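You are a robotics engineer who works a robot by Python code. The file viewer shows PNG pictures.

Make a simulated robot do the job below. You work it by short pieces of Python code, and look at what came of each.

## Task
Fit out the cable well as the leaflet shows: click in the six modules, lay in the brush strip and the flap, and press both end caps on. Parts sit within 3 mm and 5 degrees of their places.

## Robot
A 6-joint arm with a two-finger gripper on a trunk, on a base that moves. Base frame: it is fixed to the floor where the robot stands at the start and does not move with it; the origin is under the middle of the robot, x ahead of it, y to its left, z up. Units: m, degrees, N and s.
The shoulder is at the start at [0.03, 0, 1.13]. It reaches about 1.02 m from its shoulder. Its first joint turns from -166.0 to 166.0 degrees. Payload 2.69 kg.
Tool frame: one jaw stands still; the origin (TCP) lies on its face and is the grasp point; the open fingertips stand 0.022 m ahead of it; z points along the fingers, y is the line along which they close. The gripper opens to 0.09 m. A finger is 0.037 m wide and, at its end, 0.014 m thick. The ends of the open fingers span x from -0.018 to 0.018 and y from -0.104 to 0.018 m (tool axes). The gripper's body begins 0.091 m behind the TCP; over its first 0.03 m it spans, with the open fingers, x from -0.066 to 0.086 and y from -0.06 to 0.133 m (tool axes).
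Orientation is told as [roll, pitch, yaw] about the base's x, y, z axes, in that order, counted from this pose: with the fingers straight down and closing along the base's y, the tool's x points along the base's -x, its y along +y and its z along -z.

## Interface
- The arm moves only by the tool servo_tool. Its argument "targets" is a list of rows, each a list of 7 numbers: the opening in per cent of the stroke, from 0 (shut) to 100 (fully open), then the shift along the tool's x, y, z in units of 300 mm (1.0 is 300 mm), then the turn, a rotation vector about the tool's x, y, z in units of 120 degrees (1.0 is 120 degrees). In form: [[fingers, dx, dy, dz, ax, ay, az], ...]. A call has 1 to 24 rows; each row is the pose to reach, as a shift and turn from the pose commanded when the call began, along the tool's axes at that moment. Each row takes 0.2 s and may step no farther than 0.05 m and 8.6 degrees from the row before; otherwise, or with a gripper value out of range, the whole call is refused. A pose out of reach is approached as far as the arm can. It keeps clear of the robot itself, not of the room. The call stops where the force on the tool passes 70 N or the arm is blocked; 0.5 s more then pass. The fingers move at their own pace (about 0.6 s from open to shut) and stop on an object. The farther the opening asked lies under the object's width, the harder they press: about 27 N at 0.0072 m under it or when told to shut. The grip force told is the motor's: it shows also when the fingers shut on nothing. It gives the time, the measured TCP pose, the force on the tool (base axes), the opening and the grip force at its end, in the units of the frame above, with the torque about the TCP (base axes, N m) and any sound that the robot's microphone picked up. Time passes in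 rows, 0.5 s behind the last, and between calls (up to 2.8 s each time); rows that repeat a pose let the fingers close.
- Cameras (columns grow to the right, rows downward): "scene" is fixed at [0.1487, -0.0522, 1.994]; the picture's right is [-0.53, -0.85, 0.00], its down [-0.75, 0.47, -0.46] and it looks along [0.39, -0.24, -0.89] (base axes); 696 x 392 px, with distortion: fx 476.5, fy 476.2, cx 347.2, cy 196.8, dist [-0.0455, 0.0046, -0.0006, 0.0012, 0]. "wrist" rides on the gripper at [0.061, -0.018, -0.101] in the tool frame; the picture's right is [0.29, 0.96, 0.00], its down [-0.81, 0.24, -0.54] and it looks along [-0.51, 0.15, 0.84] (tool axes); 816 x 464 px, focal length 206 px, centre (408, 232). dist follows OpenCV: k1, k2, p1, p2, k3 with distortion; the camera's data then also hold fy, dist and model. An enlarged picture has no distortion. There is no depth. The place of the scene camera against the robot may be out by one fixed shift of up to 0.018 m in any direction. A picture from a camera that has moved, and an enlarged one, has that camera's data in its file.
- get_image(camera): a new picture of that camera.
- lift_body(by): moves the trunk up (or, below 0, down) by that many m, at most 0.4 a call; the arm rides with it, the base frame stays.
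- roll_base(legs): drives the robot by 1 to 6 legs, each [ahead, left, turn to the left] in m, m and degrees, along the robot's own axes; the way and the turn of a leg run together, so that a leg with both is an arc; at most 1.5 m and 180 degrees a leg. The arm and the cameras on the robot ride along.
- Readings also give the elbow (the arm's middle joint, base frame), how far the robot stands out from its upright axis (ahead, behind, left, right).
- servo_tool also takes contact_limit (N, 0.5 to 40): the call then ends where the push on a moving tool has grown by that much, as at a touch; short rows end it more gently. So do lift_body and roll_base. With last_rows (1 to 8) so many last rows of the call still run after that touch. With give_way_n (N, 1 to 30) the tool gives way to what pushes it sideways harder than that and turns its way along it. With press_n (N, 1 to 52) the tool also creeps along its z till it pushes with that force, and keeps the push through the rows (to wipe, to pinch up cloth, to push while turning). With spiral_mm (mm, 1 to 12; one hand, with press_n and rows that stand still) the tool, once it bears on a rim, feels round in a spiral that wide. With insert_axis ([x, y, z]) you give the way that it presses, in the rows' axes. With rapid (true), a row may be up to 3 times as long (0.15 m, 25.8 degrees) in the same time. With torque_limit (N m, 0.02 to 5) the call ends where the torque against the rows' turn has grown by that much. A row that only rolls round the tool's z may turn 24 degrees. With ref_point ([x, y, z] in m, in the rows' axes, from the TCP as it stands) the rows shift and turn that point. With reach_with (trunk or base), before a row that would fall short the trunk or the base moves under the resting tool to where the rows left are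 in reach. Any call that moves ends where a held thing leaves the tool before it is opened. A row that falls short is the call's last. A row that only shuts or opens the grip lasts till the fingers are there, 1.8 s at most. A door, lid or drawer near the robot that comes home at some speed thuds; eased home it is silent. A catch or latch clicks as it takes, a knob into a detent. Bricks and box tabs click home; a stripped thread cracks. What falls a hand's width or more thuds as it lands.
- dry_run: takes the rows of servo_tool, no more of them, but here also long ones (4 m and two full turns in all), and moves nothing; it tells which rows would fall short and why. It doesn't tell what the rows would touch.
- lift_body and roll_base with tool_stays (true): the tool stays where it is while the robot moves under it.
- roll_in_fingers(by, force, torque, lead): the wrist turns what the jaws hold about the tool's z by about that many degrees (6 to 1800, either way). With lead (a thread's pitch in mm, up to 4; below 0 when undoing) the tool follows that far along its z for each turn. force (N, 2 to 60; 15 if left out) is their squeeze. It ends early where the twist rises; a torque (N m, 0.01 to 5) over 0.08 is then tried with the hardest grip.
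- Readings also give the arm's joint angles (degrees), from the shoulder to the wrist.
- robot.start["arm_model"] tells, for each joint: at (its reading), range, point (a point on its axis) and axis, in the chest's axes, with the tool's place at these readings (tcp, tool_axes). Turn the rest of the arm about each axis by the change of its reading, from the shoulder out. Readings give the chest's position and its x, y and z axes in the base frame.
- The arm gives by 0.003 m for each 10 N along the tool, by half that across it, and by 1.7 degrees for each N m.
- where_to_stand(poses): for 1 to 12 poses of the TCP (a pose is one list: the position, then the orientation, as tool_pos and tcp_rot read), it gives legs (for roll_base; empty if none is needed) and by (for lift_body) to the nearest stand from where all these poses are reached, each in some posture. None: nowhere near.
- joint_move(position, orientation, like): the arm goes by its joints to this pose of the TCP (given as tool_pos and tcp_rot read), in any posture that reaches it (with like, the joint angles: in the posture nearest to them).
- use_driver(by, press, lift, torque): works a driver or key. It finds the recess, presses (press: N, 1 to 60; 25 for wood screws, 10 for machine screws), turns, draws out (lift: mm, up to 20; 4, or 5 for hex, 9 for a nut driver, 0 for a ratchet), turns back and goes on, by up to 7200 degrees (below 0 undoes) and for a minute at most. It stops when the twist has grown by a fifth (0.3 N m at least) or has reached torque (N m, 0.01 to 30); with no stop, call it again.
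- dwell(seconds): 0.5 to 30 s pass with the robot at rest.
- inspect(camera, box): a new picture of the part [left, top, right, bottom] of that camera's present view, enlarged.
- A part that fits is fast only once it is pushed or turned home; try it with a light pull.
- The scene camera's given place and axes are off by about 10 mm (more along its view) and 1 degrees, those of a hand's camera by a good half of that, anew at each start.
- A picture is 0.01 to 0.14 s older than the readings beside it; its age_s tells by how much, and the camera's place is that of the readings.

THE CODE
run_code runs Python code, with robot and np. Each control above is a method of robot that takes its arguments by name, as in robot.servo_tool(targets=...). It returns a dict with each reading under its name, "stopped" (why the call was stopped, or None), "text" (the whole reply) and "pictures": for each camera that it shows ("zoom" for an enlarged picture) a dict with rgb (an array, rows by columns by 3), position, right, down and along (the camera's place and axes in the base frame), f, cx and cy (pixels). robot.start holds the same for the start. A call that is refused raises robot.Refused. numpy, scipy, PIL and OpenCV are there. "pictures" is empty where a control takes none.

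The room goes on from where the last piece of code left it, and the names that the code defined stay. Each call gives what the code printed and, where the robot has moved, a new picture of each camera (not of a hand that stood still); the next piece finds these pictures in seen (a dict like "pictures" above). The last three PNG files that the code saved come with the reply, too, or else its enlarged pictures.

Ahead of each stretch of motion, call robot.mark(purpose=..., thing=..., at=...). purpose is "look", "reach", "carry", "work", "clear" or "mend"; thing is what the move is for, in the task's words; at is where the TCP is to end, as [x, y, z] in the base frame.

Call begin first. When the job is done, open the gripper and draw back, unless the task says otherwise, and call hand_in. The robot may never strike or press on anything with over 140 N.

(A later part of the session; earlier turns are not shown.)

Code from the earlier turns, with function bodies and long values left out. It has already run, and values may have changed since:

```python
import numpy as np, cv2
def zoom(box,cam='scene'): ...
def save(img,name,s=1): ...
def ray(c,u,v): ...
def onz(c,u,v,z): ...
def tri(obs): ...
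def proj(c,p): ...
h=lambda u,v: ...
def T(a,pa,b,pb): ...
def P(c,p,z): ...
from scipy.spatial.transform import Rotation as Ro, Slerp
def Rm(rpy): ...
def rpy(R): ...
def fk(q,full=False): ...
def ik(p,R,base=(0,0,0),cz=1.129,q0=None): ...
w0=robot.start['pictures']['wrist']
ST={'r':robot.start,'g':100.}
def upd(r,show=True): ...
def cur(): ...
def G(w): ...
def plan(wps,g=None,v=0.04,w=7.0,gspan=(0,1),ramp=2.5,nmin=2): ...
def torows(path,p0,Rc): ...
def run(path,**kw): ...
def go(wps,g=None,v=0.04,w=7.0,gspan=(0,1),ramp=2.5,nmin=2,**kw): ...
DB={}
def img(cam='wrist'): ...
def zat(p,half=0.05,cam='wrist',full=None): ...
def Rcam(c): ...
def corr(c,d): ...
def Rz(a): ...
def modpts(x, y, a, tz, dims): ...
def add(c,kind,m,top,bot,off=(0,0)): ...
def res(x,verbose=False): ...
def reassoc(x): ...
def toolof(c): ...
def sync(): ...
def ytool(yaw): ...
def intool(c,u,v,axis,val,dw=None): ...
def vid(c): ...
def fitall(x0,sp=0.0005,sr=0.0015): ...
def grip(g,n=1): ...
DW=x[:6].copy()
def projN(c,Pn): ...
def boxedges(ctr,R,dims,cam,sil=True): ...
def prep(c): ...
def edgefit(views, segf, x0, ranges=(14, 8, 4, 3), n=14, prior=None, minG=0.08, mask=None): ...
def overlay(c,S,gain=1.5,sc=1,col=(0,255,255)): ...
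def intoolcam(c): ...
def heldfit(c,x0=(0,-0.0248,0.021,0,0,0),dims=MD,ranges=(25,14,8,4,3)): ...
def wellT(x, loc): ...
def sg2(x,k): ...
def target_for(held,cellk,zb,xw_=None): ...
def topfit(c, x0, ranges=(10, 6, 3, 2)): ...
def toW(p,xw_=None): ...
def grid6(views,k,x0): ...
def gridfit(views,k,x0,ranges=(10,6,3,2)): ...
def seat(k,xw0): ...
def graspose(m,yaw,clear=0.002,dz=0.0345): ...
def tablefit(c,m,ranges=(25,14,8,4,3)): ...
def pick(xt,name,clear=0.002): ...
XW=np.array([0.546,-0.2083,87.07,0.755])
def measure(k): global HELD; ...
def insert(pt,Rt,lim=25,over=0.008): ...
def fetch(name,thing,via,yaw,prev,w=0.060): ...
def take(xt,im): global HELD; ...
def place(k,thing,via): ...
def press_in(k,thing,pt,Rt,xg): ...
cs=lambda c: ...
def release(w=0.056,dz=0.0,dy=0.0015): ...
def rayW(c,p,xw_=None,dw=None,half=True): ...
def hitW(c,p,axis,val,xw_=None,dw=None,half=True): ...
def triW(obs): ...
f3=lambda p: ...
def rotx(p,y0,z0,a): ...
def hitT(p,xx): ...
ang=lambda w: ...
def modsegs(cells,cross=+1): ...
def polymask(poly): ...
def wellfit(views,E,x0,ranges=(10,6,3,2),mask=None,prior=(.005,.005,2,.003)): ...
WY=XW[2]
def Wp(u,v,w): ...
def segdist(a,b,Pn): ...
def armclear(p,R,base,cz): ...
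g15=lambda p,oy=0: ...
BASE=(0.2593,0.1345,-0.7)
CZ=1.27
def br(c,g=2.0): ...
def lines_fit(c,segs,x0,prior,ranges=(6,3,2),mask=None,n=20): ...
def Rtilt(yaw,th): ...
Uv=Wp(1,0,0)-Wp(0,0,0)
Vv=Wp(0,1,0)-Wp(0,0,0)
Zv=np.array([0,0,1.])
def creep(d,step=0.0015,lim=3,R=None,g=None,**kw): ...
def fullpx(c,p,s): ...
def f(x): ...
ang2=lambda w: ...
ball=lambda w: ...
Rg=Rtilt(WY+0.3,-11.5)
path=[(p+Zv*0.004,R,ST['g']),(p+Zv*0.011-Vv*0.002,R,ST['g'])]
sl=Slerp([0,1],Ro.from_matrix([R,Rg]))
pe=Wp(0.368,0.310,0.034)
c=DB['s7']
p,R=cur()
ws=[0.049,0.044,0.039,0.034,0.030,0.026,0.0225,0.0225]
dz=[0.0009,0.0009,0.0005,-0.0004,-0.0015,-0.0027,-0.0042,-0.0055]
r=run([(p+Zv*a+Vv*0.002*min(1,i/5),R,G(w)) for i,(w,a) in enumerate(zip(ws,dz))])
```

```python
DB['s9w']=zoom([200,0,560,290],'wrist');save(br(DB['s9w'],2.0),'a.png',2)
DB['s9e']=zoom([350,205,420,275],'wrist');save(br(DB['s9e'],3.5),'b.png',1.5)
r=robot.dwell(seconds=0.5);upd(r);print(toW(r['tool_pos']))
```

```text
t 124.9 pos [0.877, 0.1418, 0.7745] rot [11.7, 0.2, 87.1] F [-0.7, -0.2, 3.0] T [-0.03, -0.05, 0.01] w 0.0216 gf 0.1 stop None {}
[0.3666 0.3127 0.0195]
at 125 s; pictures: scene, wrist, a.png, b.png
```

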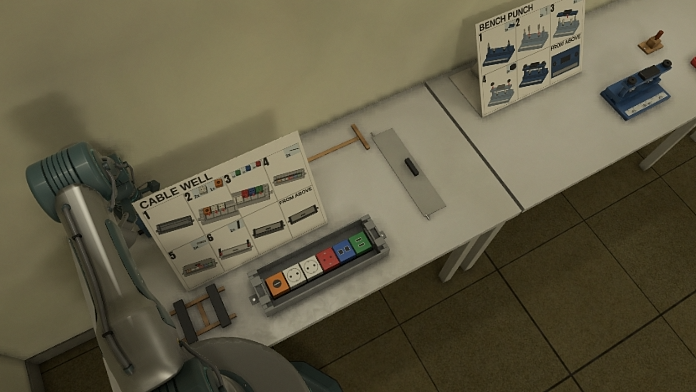

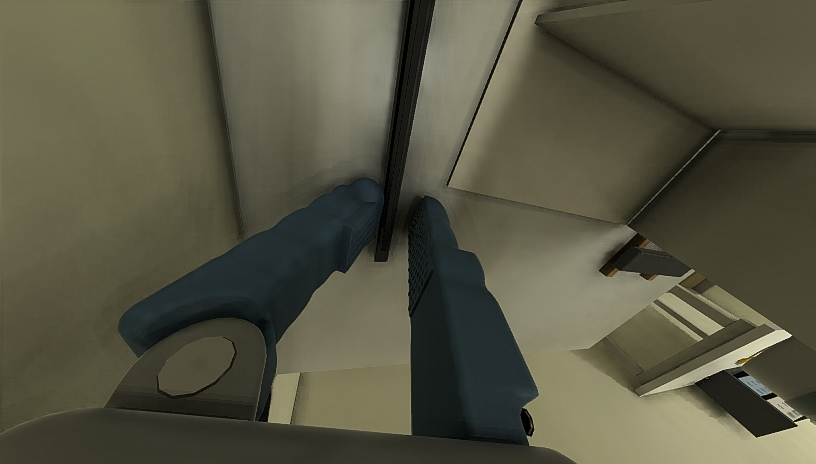

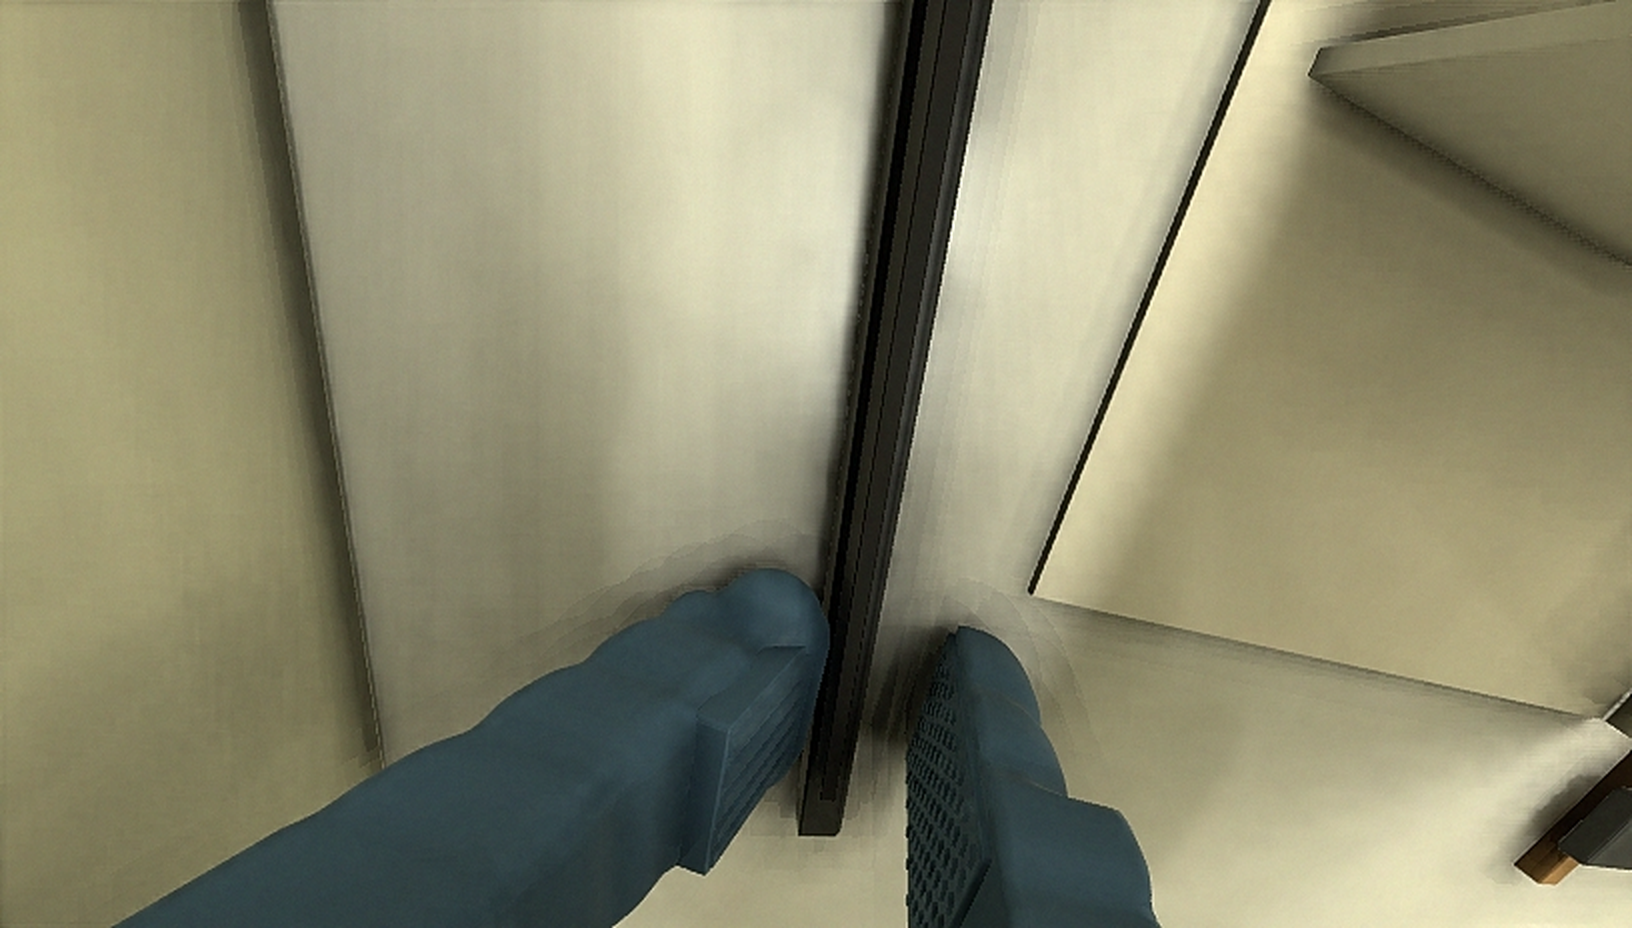

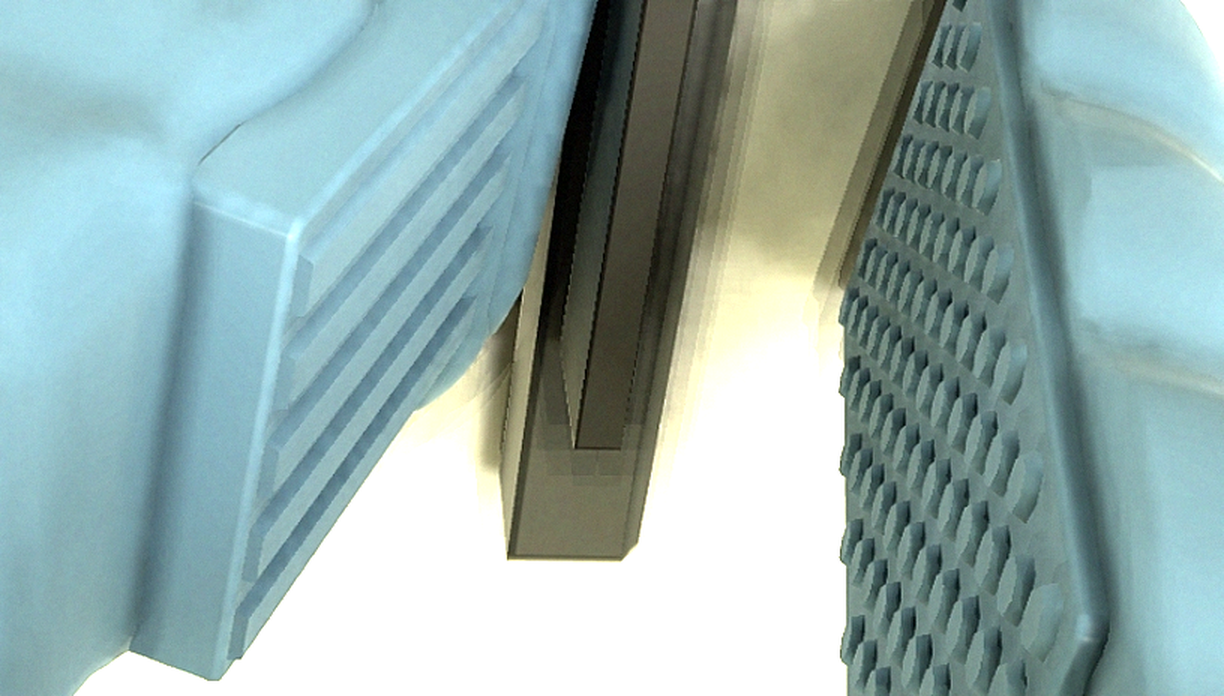

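```python
def camheight(c,edge,foot,s,D=0.1175):
    e=((edge[0]+.5)/s-.5,(edge[1]+.5)/s-.5);f_=((foot[0]+.5)/s-.5,(foot[1]+.5)/s-.5)
    from scipy.optimize import brentq
    tw=brentq(lambda t:hitW(c,e,2,t,half=False)[1]-hitW(c,f_,2,t+.003,half=False)[1]-D,-0.03,0.02)
    p,R=toolof(c);return round(tw,4),'tcp over table',round(toW(p)[2]-tw,4),rpy(R).round(1),'foot',hitW(c,f_,2,tw+.003,half=False)
print('s3',camheight(DB['s3'],(598,470),(1154,576),2))
print('s5 touch1',camheight(DB['s5'],(358,200),(1104,382),1.5))
print('s6',camheight(DB['s6'],(478,600),(1078,638),2))
print('s7',camheight(DB['s7'],(228,400),(701,426),1.5))
print('s9',camheight(DB['s9w'],(360,580),(1031,594),2))
tw=camheight(DB['s9w'],(360,580),(1031,594),2)[0]
c=DB['s9e']
for n,p,w in [('spine back',(508,559),.01),('spine front',(622,560),.01),('chamfer',(637,545),.0088),('brush back',(576,449),.0215),('brush front',(623,449),.0215),('brush root back',(561,343),.01)]: print(n,hitW(c,g15(p),2,tw+w,half=False))
c=DB['s9w']
for n,p,w in [('spine back',(912,0),.01),('spine front',(993,0),.0088)]: print(n,hitW(c,p,2,tw+w))
p,R=toolof(c);print('pad',toW(p+R@[0,0.002,0.02]),'ball inner',toW(p+R@[0,-0.021,0.012]))
```

```text
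s3 (-0.0067, 'tcp over table', np.float64(0.0378), array([ 2.9,  0. , 87.1]), 'foot', array([ 0.3419,  0.2914, -0.0037]))
s5 touch1 (-0.0069, 'tcp over table', np.float64(0.0233), array([ 2.9, -0. , 87.1]), 'foot', array([ 0.3424,  0.292 , -0.0039]))
s6 (-0.0082, 'tcp over table', np.float64(0.0257), array([ 2.3, -0.1, 87.6]), 'foot', array([ 0.3436,  0.2912, -0.0052]))
s7 (-0.0055, 'tcp over table', np.float64(0.0394), array([11.8, -0.4, 87.1]), 'foot', array([ 0.3422,  0.2916, -0.0025]))
s9 (-0.0062, 'tcp over table', np.float64(0.0269), array([11.7,  0.2, 87.2]), 'foot', array([ 0.3426,  0.2897, -0.0032]))
spine back [0.4066 0.3251 0.0038]
spine front [0.4058 0.3167 0.0038]
chamfer [0.4052 0.3155 0.0026]
brush back [0.3866 0.3255 0.0153]
brush front [0.3863 0.3226 0.0153]
brush root back [0.3867 0.3255 0.0038]
spine back [0.2739 0.3382 0.0038]
spine front [0.2702 0.3285 0.0026]
pad [0.3671 0.3056 0.0015] ball inner [0.3672 0.3298 0.0047]
at 125 s; pictures: none, as the robot has not moved
```

```python
sync();p,R=cur()
robot.mark(purpose='mend',thing='brush strip',at=list(p+Zv*0.012-Vv*0.017))
seq=[(4,0,.026),(8,-2,.033),(11,-8,.039),(13,-14,.041),(14,-17,.041),(14,-17,.037),(13.6,-17,.033),(13.2,-17,.029),(12.8,-17,.025),(12.4,-17,.021)]
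r=run([(p+Zv*(a+1.2)/1000+Vv*b/1000+Uv*0.002*min(1,i/4),R,G(w)) for i,(a,b,w) in enumerate(seq)])
sync();DB['s10']=zoom([230,0,590,290],'wrist');DB['s10e']=zoom([350,170,460,280],'wrist');save(br(DB['s10'],2.0),'a.png',2);save(br(DB['s10e'],3.0),'b.png',1.5);print(toW(r['tool_pos']))
```

```text
t 127.8 pos [0.8589, 0.144, 0.7883] rot [11.8, 0.0, 87.3] F [-0.3, 0.5, 0.1] T [0.01, 0.01, 0.01] w 0.0212 gf 0.0 stop None {}
[0.3678 0.2945 0.0333]
at 128 s; pictures: scene, wrist, a.png, b.png
```

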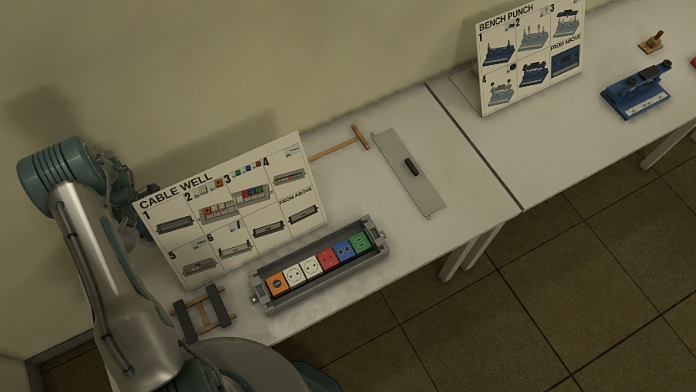

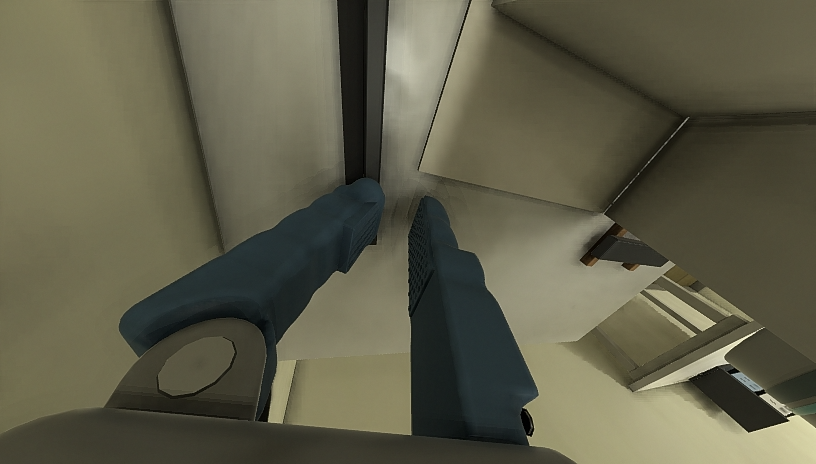

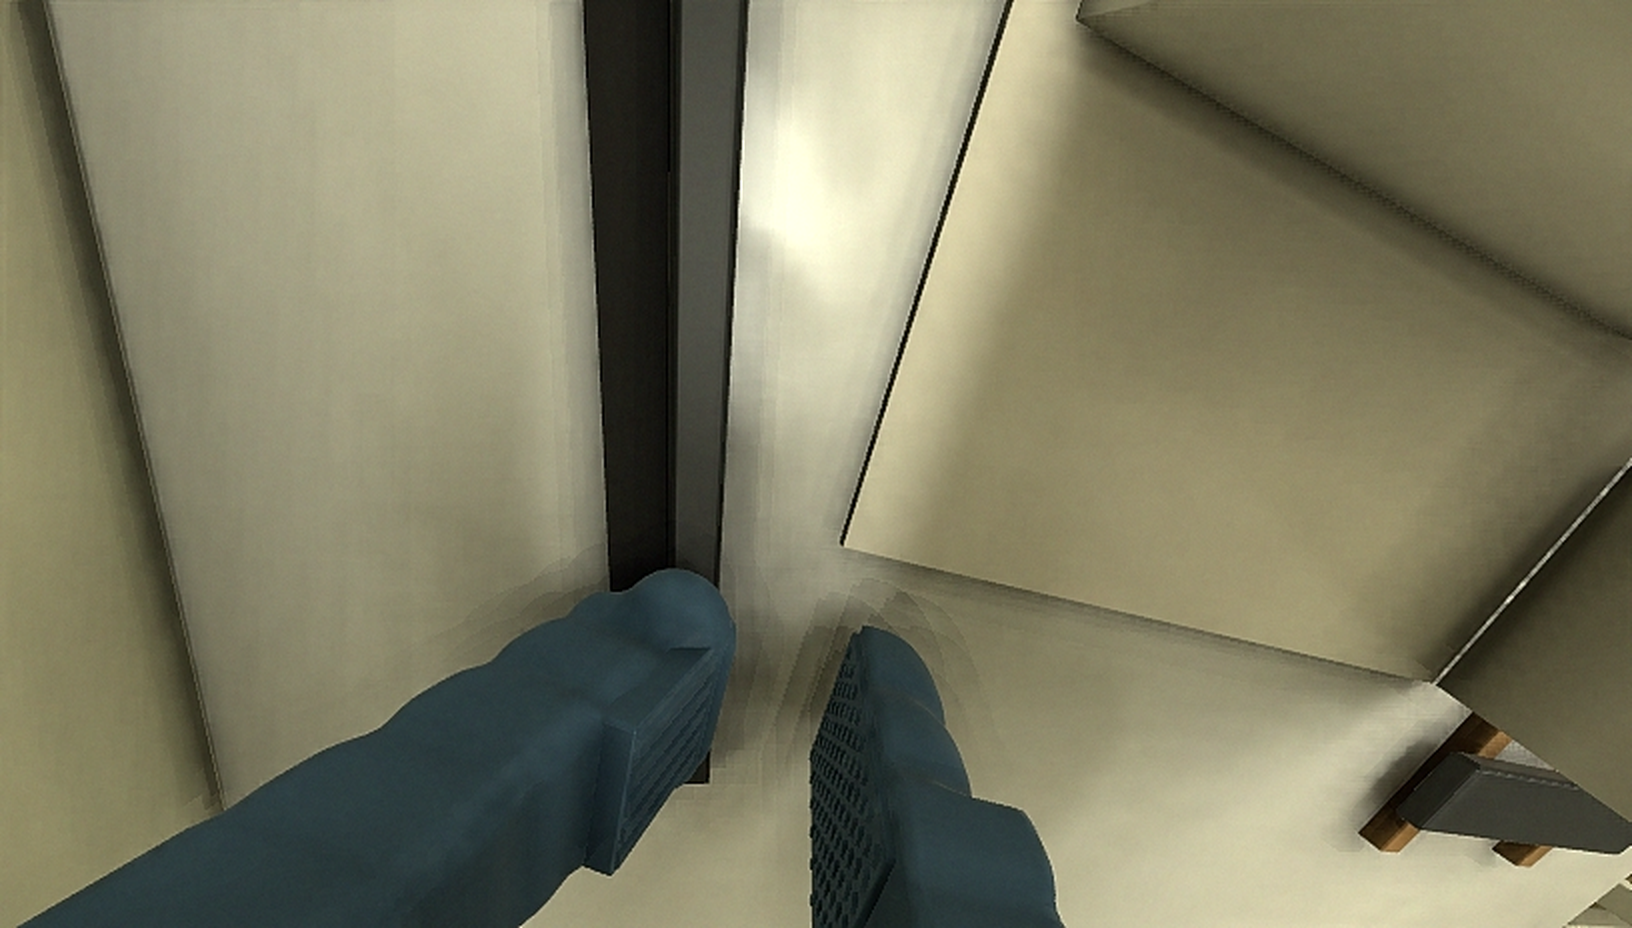

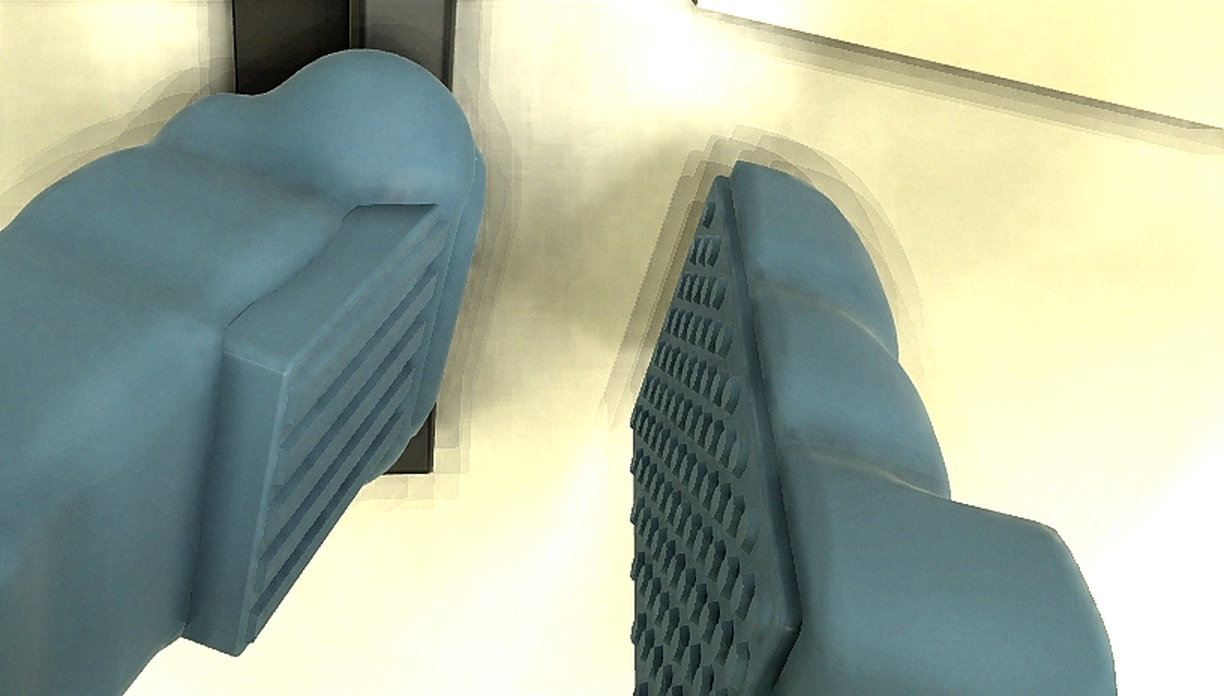

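```python
tw,_,_,ft=camheight(DB['s10'],(165,540),(843,544),2)[0],0,0,0;print(camheight(DB['s10'],(165,540),(843,544),2))
c=DB['s10']
for n,p,w in [('spine front',(748,0),.0095),('spine front',(719,575),.0095),('spine top back',(680,0),.0095),('spine top back',(675,565),.0095),('root',(669,0),.004),('brush',(582,0),.004),('brush',(609,588),.004),('end',(708,783),.0095)]: print(n,hitW(c,p,2,tw+w))
p,R=cur();print('cam',rayW(c,(0,0))[0],'pad',toW(p+R@[0,0.002,0.02]),'ball c',toW(p+R@[0,-0.028,0.0105]))
a=zoom([325,0,405,50],'wrist');save(br(a,3.5),'a.png',1.5)
```

```text
(-0.0057, 'tcp over table', np.float64(0.0377), array([11.7,  0. , 87.3]), 'foot', array([ 0.3426,  0.2914, -0.0027]))
spine front [0.2764 0.3285 0.0038]
spine front [0.3522 0.3159 0.0038]
spine top back [0.2793 0.3367 0.0038]
spine top back [0.3521 0.3244 0.0038]
root [ 0.2785  0.3381 -0.0017]
brush [ 0.2822  0.3487 -0.0017]
brush [ 0.3614  0.3355 -0.0017]
end [0.4026 0.3076 0.0038]
cam [0.3088 0.3362 0.1275] pad [0.3697 0.2888 0.0128] ball c [0.3698 0.3201 0.016 ]
at 128 s; pictures: a.png
```

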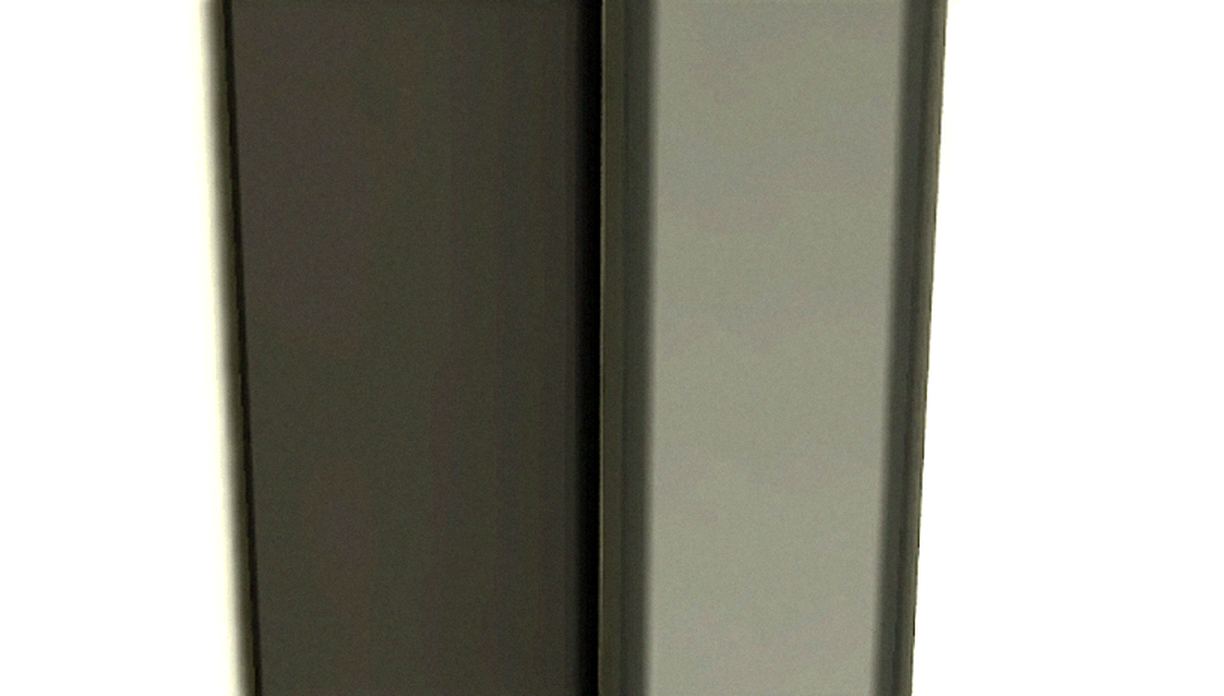

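```python
def Raxes(y,z):
    y=np.array(y,float);z=np.array(z,float);z/=np.linalg.norm(z);y=y-(y@z)*z;y/=np.linalg.norm(y);return np.c_[np.cross(y,z),y,z]
def ikall(p,R,base,cz):
    out=[]
    Rb=Rz(base[2]);pl=Rb.T@(p-R[:,2]*0.238-[base[0],base[1],cz]);az=np.degrees(np.arctan2(pl[1],pl[0]-.03))
    for j5 in (-120,-60,0,60,120):
        for j6 in (-70,70):
            for j7 in (-120,0,120):
                q,e=ik(p,R,base,cz,[-az,60,0,90,j5,j6,j7])
                if e<1e-3 and not any(np.abs(q-o).max()<2 for o in out): out.append(q)
    return out
sk=np.radians(9.4);A_=Uv*np.cos(sk)-Vv*np.sin(sk);N_=Vv*np.cos(sk)+Uv*np.sin(sk)   # along (left), across (to the wall)
pe=Wp(0.63,0.268,0.0)
for base,cz in [((0.18,0.48,0),1.10),((0.18,0.40,0),1.05),((0.26,0.135,0),1.0),((0.20,0.30,0),1.0)]:
    print(base,cz)
    print('  end',ikall(pe,Raxes(-N_,-A_),base,cz))
    print('  flipped',ikall(pe-Vv*0.05+Uv*0.03,Raxes(N_,-A_),base,cz))
    print('  top',ik(Wp(0.635,0.21,0.01),Rm([0,0,96]),base,cz))
print('leg',onz(corr(w0,DW),492,248,0))
```

```text
(0.18, 0.48, 0) 1.1
  end [array([-14.9,  90.5,   0. ,  58.8, -82.7,  94.2, -30.3]), array([-14.9,  90.5,   0. ,  58.8,  97.3, -94.2, 149.7])]
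  flipped [array([-19.1,  87. ,   0. ,  69.4, -78.3,  94.9, 156.9]), array([-19.1,  87. ,   0. ,  69.4, 101.7, -94.9, -23.1])]
  top (array([   6.6,   54.7,    0. ,   94. ,    0.2,   31.2, -102.8]), 0.0)
(0.18, 0.4, 0) 1.05
  end [array([-21.7,  86.1,   0. ,  58.8, -77.4,  98.6, -34.2]), array([-21.7,  86.1,   0. ,  58.8, 102.6, -98.6, 145.9])]
  flipped [array([-26.1,  82.6,   0. ,  68.2, -72.6,  99.3, 152.3]), array([-26.1,  82.6,   0. ,  68.2, 107.3, -99.3, -27.7])]
  top (array([ -1.3,  48.9,   0. ,  96.2,   0.2,  34.9, -94.9]), 0.0)
(0.26, 0.135, 0) 1.0
  end []
  flipped []
  top (array([-29.2,  42.9,   0. ,  98.3,   0.2,  38.7, -67. ]), 0.0)
(0.2, 0.3, 0) 1.0
  end [array([-30.1,  82.5,   0. ,  56.9, -71.5, 105. , -38.1]), array([ -30.1,   82.5,    0. ,   56.9,  108.5, -105. ,  141.9])]
  flipped [array([-34.7,  79.5,   0. ,  64.6, -66.4, 106. , 147.5]), array([ -34.7,   79.5,    0. ,   64.7,  113.6, -106. ,  -32.5])]
  top (array([-11.4,  42.8,   0. ,  98.5,   0.2,  38.6, -84.7]), 0.0)
leg [0.5197 0.3386 0.    ]
at 128 s; pictures: none, as the robot has not moved
```

```python
yawS=WY+9.4;Rg=Rtilt(yawS,-11.5)
ppad=Wp(0.375,0.3107,0.0);pt=ppad-Rg@[-0.004,0.002,0.016];pt[2]=XW[3]+0.0325
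robot.mark(purpose='mend',thing='brush strip',at=[pt[0],pt[1],0.775])
print(toW(pt),armclear(pt-Zv*.013,Rg,BASE,CZ)[:3])
r=go([(pt,Rg)],g=G(0.0150),v=0.008,w=3,ramp=1.5)
sync();DB['s11']=zoom([230,0,590,290],'wrist');DB['s11e']=zoom([350,150,470,280],'wrist');save(np.vstack([br(DB['s11'],2.0),br(DB['s11e'],2.7)]),'a.png',1.5);print(toW(r['tool_pos']))
```

```text
[0.3719 0.3164 0.0325] (array([ -2.2,  79.8,   0. ,  68.1,  -1.3,  43.6, -94. ]), 0.0, np.float64(0.08499515601232446))
t 129.4 pos [0.8806, 0.1462, 0.7882] rot [11.4, 0.2, 96.4] F [0.5, -0.6, -0.2] T [0.01, 0.0, 0.02] w 0.0153 gf 0.0 stop None {}
[0.3711 0.316  0.0332]
at 129 s; pictures: scene, wrist, a.png
```

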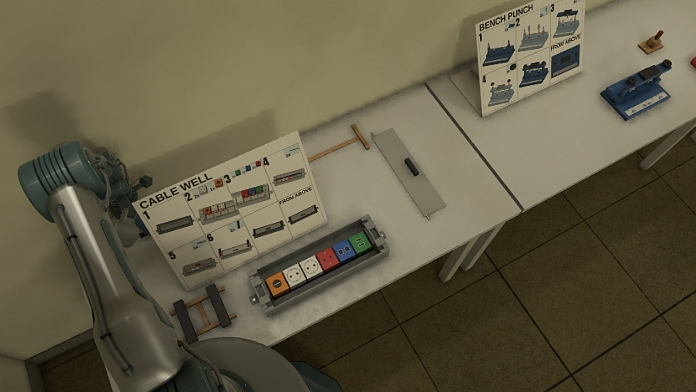

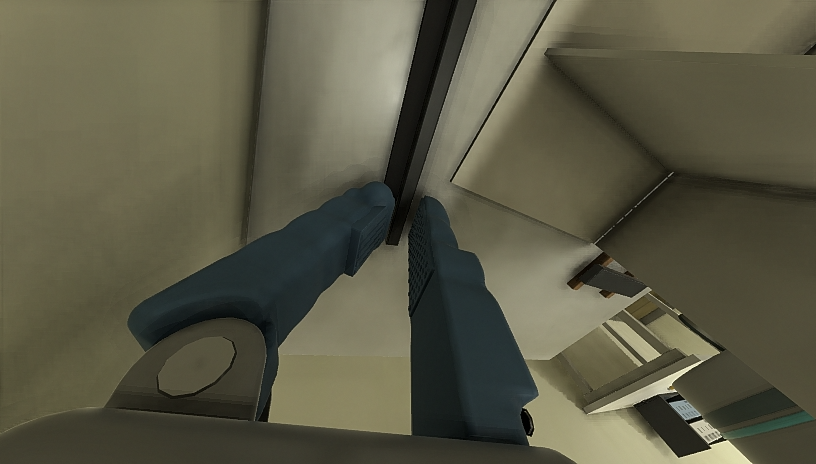

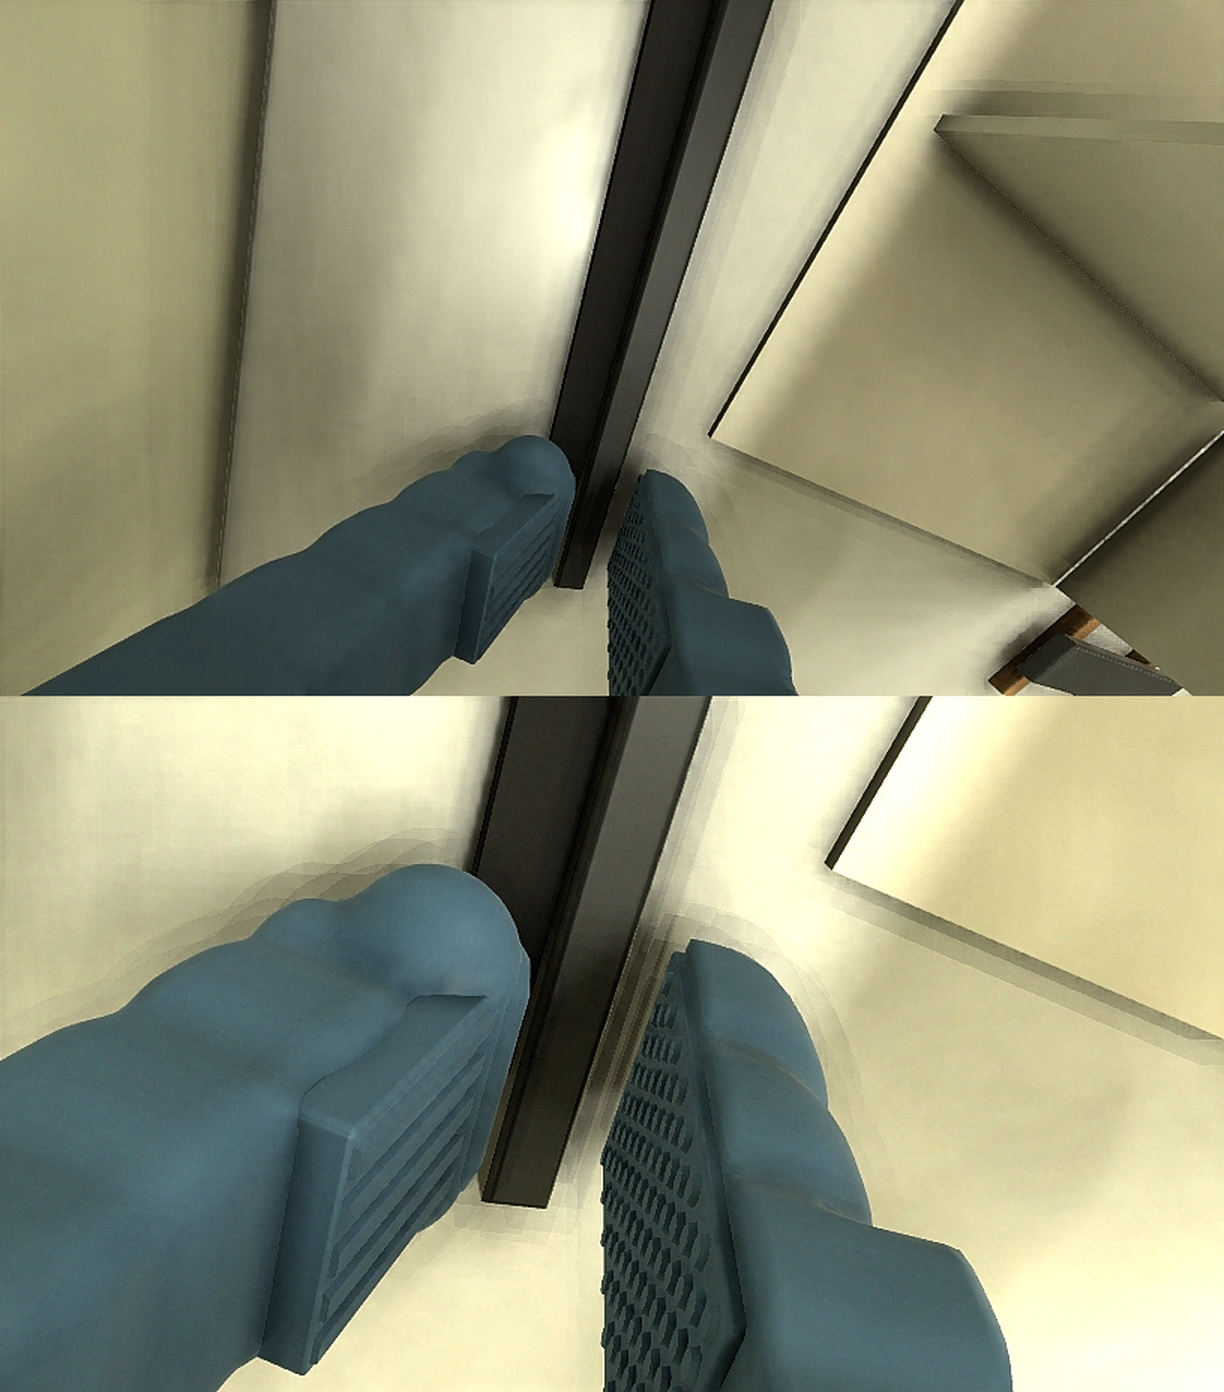

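```python
c=DB['s11'];ch=camheight(c,(236,400),(710,435),1.5);print(ch);tw=ch[0]
p,R=cur()
def gap(c,px,h_,oy=0,down=0.0):
    q=hitW(c,g15(px,oy),2,tw+h_,half=False);return R.T@(Wp(*q)-(p-Zv*down))
dn=ch[2]-0.0265
print('down',dn)
e=DB['s11e']
print('front',gap(e,(547,1208),.0085,464,dn),gap(e,(710,696),.0085,464,dn),gap(c,(773,0),.0085,0,dn))
print('back',gap(e,(483,1201),.0085,464,dn),gap(e,(612,696),.0085,464,dn))
r=creep(-Zv*0.017,0.0016,2.5)
sync();DB['s12']=zoom([230,0,590,290],'wrist');DB['s12e']=zoom([350,150,470,280],'wrist');save(np.vstack([br(DB['s12'],2.0),br(DB['s12e'],2.7)]),'a.png',1.5)
```

```text
(-0.0061, 'tcp over table', np.float64(0.0392), array([11.5, -0. , 96.4]), 'foot', array([ 0.3428,  0.2921, -0.0031]))
down 0.0127
front [-0.0336  0.0011  0.0187] [0.0413 0.0006 0.0185] [0.1072 0.0006 0.0185]
back [-0.0336 -0.0084  0.0167] [ 0.0385 -0.0103  0.0163]
t 132.3 pos [0.8799, 0.1454, 0.7716] rot [11.5, 0.2, 96.4] F [-0.1, 0.3, -0.4] T [0.01, -0.04, 0.04] w 0.016 gf 2.4 stop stopped in row 11: the force on the tool changed by as much as was asked; the commanded pose now lies on the row's line, as far along as the tool got {}
   well frame [0.3703 0.3154 0.0166]
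at 132 s; pictures: scene, wrist, a.png
```

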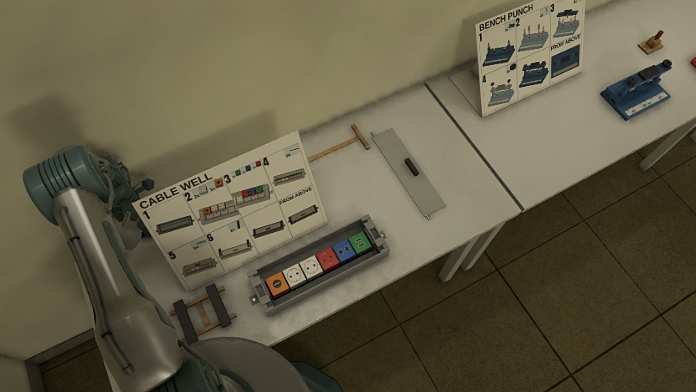

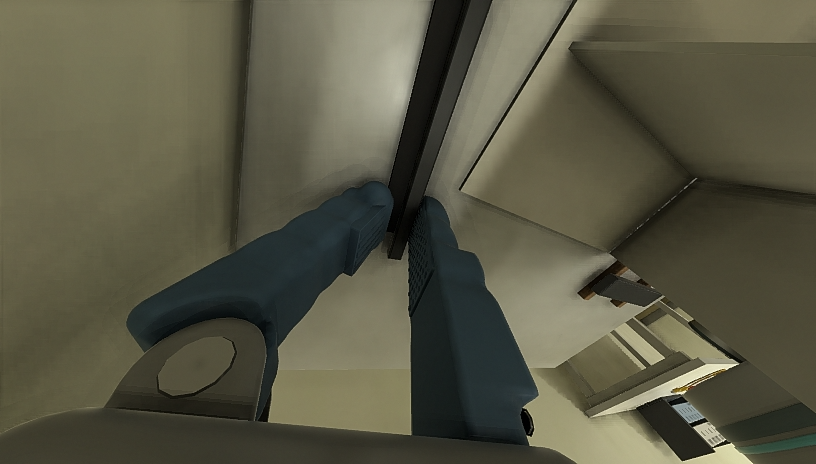

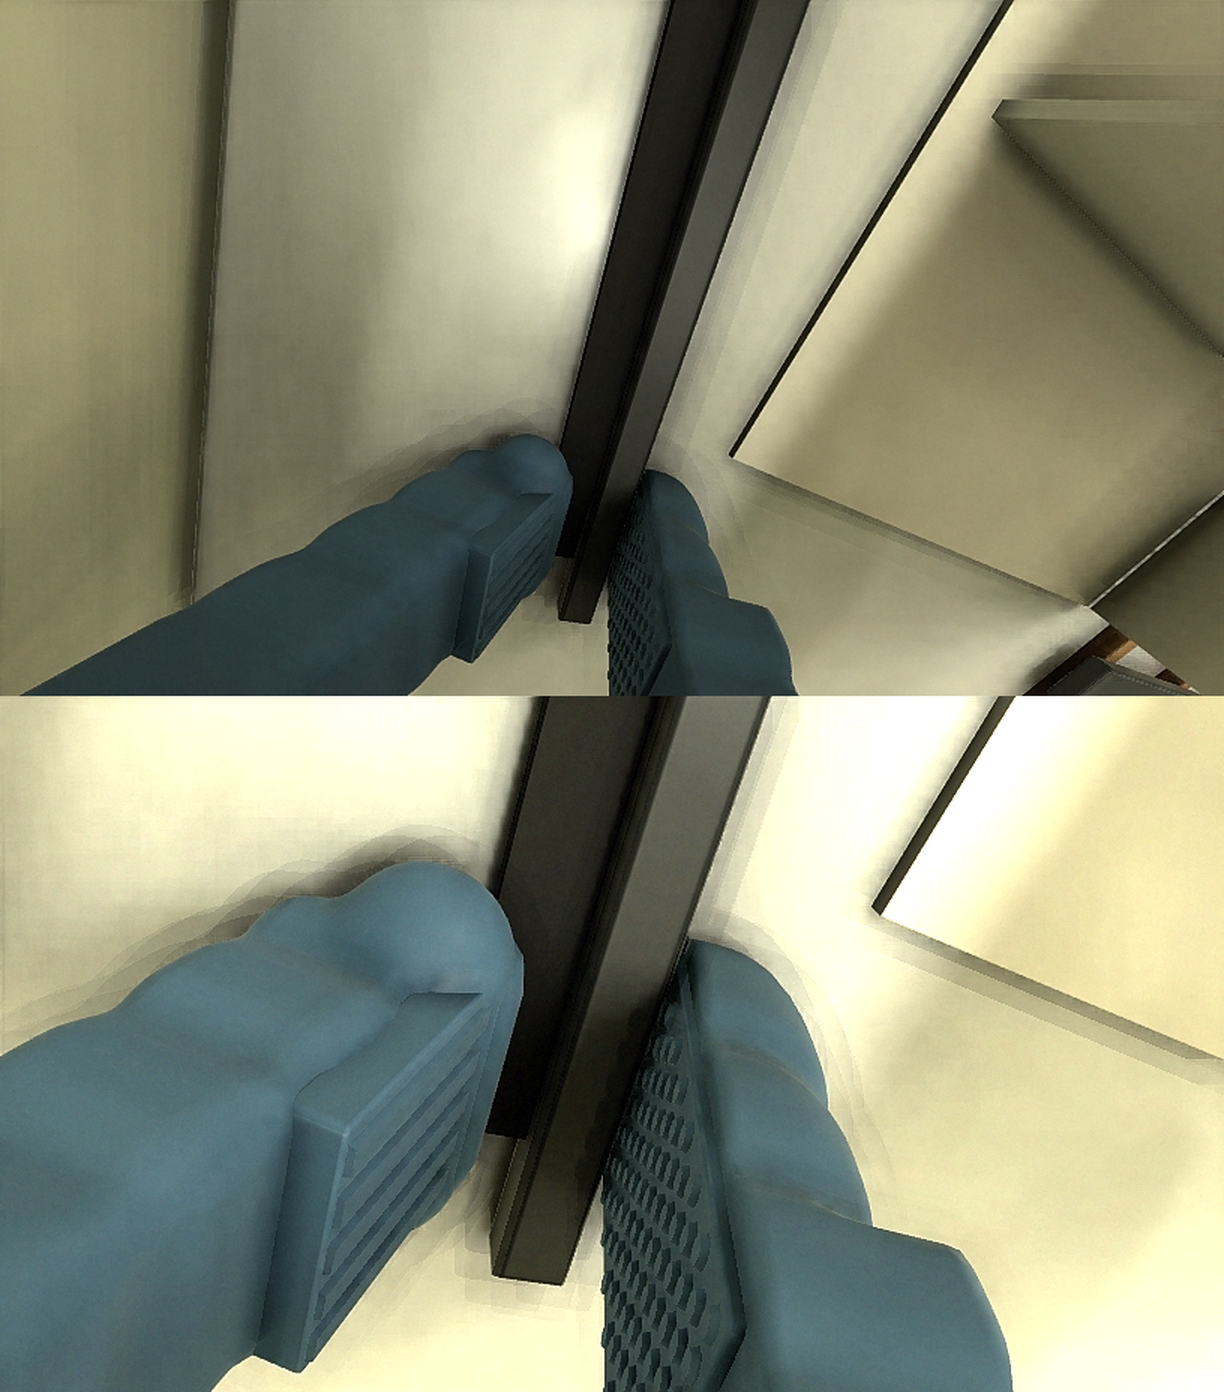

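```python
robot.mark(purpose='mend',thing='brush strip',at=list(cur()[0]+A_*0.26))
p,R=cur()
r=run([(p+A_*d+Zv*0.0008,R,ST['g']) for d in (0.003,0.009,0.018,0.027,0.033,0.036)])
sync();DB['s13']=zoom([230,0,590,290],'wrist');DB['s13e']=zoom([350,150,470,280],'wrist');save(np.vstack([br(DB['s13'],2.0),br(DB['s13e'],2.7)]),'a.png',1);print(toW(r['tool_pos']))
```

```text
t 133.9 pos [0.8769, 0.1831, 0.7741] rot [11.5, 0.2, 96.4] F [-0.2, -0.2, 0.3] T [-0.02, 0.01, 0.02] w 0.016 gf 2.6 stop None {}
[0.4078 0.3105 0.0191]
at 134 s; pictures: scene, wrist, a.png
```

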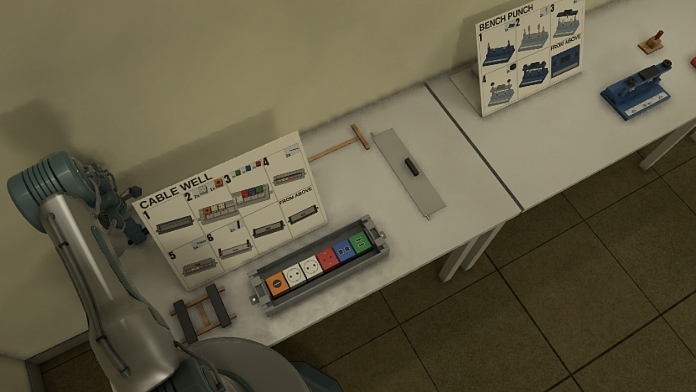

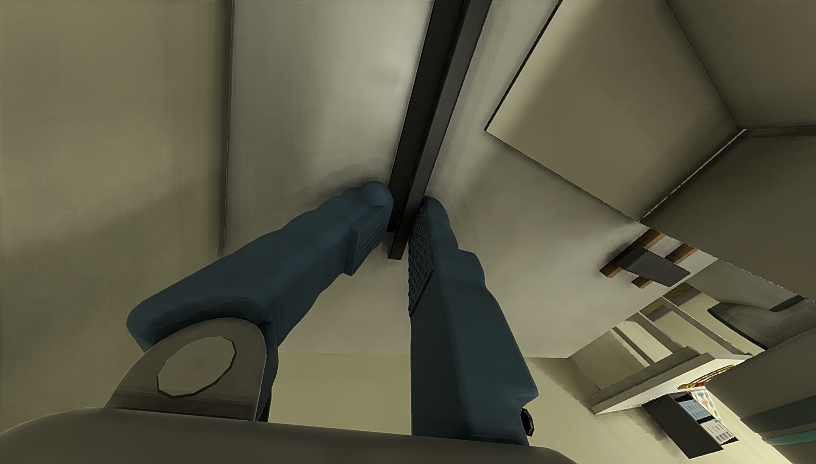

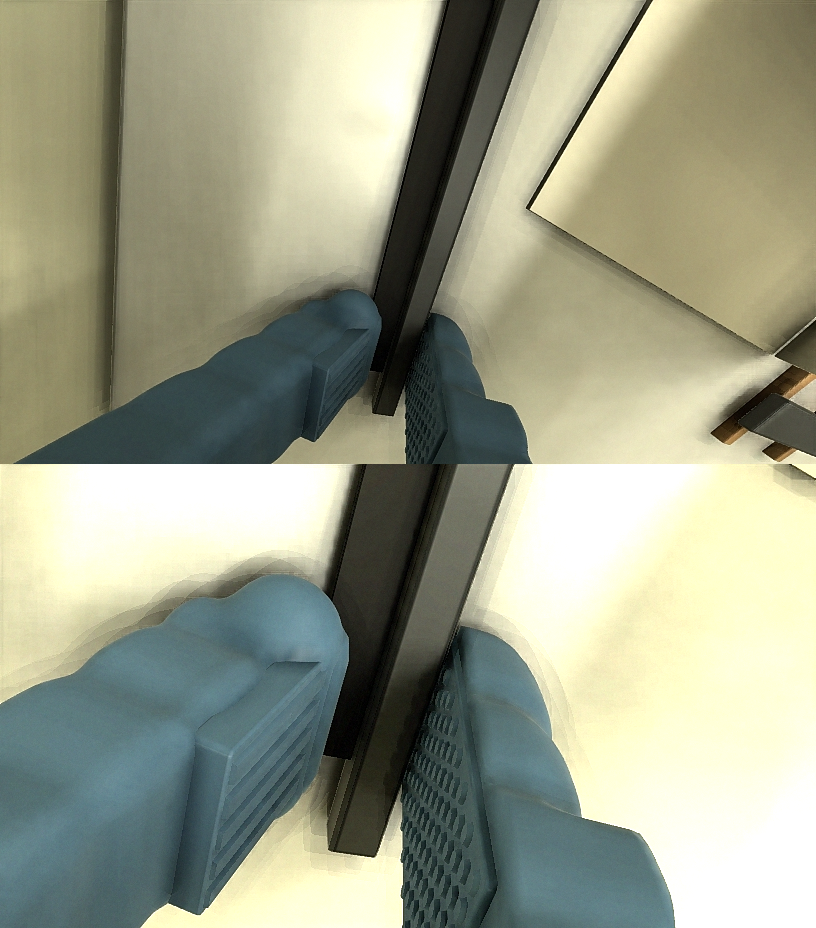

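```python
p,R=cur()
endT=np.array([-0.0336,-0.0037,0.017])
print('end now',toW(p+R@endT))
R2=Rz(4.0)@R;pe2=Wp(0.668,0.245,0);p2=pe2-R2@endT;p2[2]=p[2]
r=go([(p+A_*0.11,Rz(1.0)@R),(p2,R2)],v=0.018,ramp=3)
F=sync();DB['s14']=zoom([230,0,590,290],'wrist');DB['s14e']=zoom([350,150,470,280],'wrist');save(np.vstack([br(DB['s14'],2.0),br(DB['s14e'],2.7)]),'a.png',1);print(toW(r['tool_pos']))
S14=zoom([60,205,150,265]);save(br(S14,1.8),'b.png',1.5)
```

```text
end now [0.4397 0.3064 0.0005]
t 139.3 pos [0.8284, 0.4128, 0.7724] rot [11.7, 0.2, 100.4] F [0.1, 0.1, 0.1] T [-0.01, -0.03, 0.0] w 0.0148 gf 0.0 stop stopped in row 17: the held thing left the tool; the commanded pose is now the measured one {}
time_s: 139.3
tool_pos: [0.8284, 0.4128, 0.7724]
tcp_rot: [11.7, 0.2, 100.4]
wrist_force: [0.1, 0.1, 0.1]
torque: [-0.01, -0.03, 0.0]
grip_width: 0.0148
gripper_force: 0.0
joint angles: [-26.5, 80.5, 0.0, 65.5, 4.1, 45.1, -77.5]
elbow: [0.655, 0.3133, 1.2954]
joints allow a turn about the tool's z of: [250.0, -90.0]
trunk travel left (down, up): [-0.339, 0.201]
robot x, y, heading: [0.2593, 0.1342, -0.7]
stands out: [0.675, 0.27, 0.363, 0.27]
chest position: [0.2646, 0.1387, 1.2707]
chest axes: [[1.0, -0.0088, -0.0038], [0.0088, 1.0, -0.0017], [0.0038, 0.0017, 1.0]]
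stopped in row 17: the held thing left the tool; the commanded pose is now the measured one
[0.6347 0.2503 0.0174]
at 139 s; pictures: scene, wrist, a.png, b.png
```

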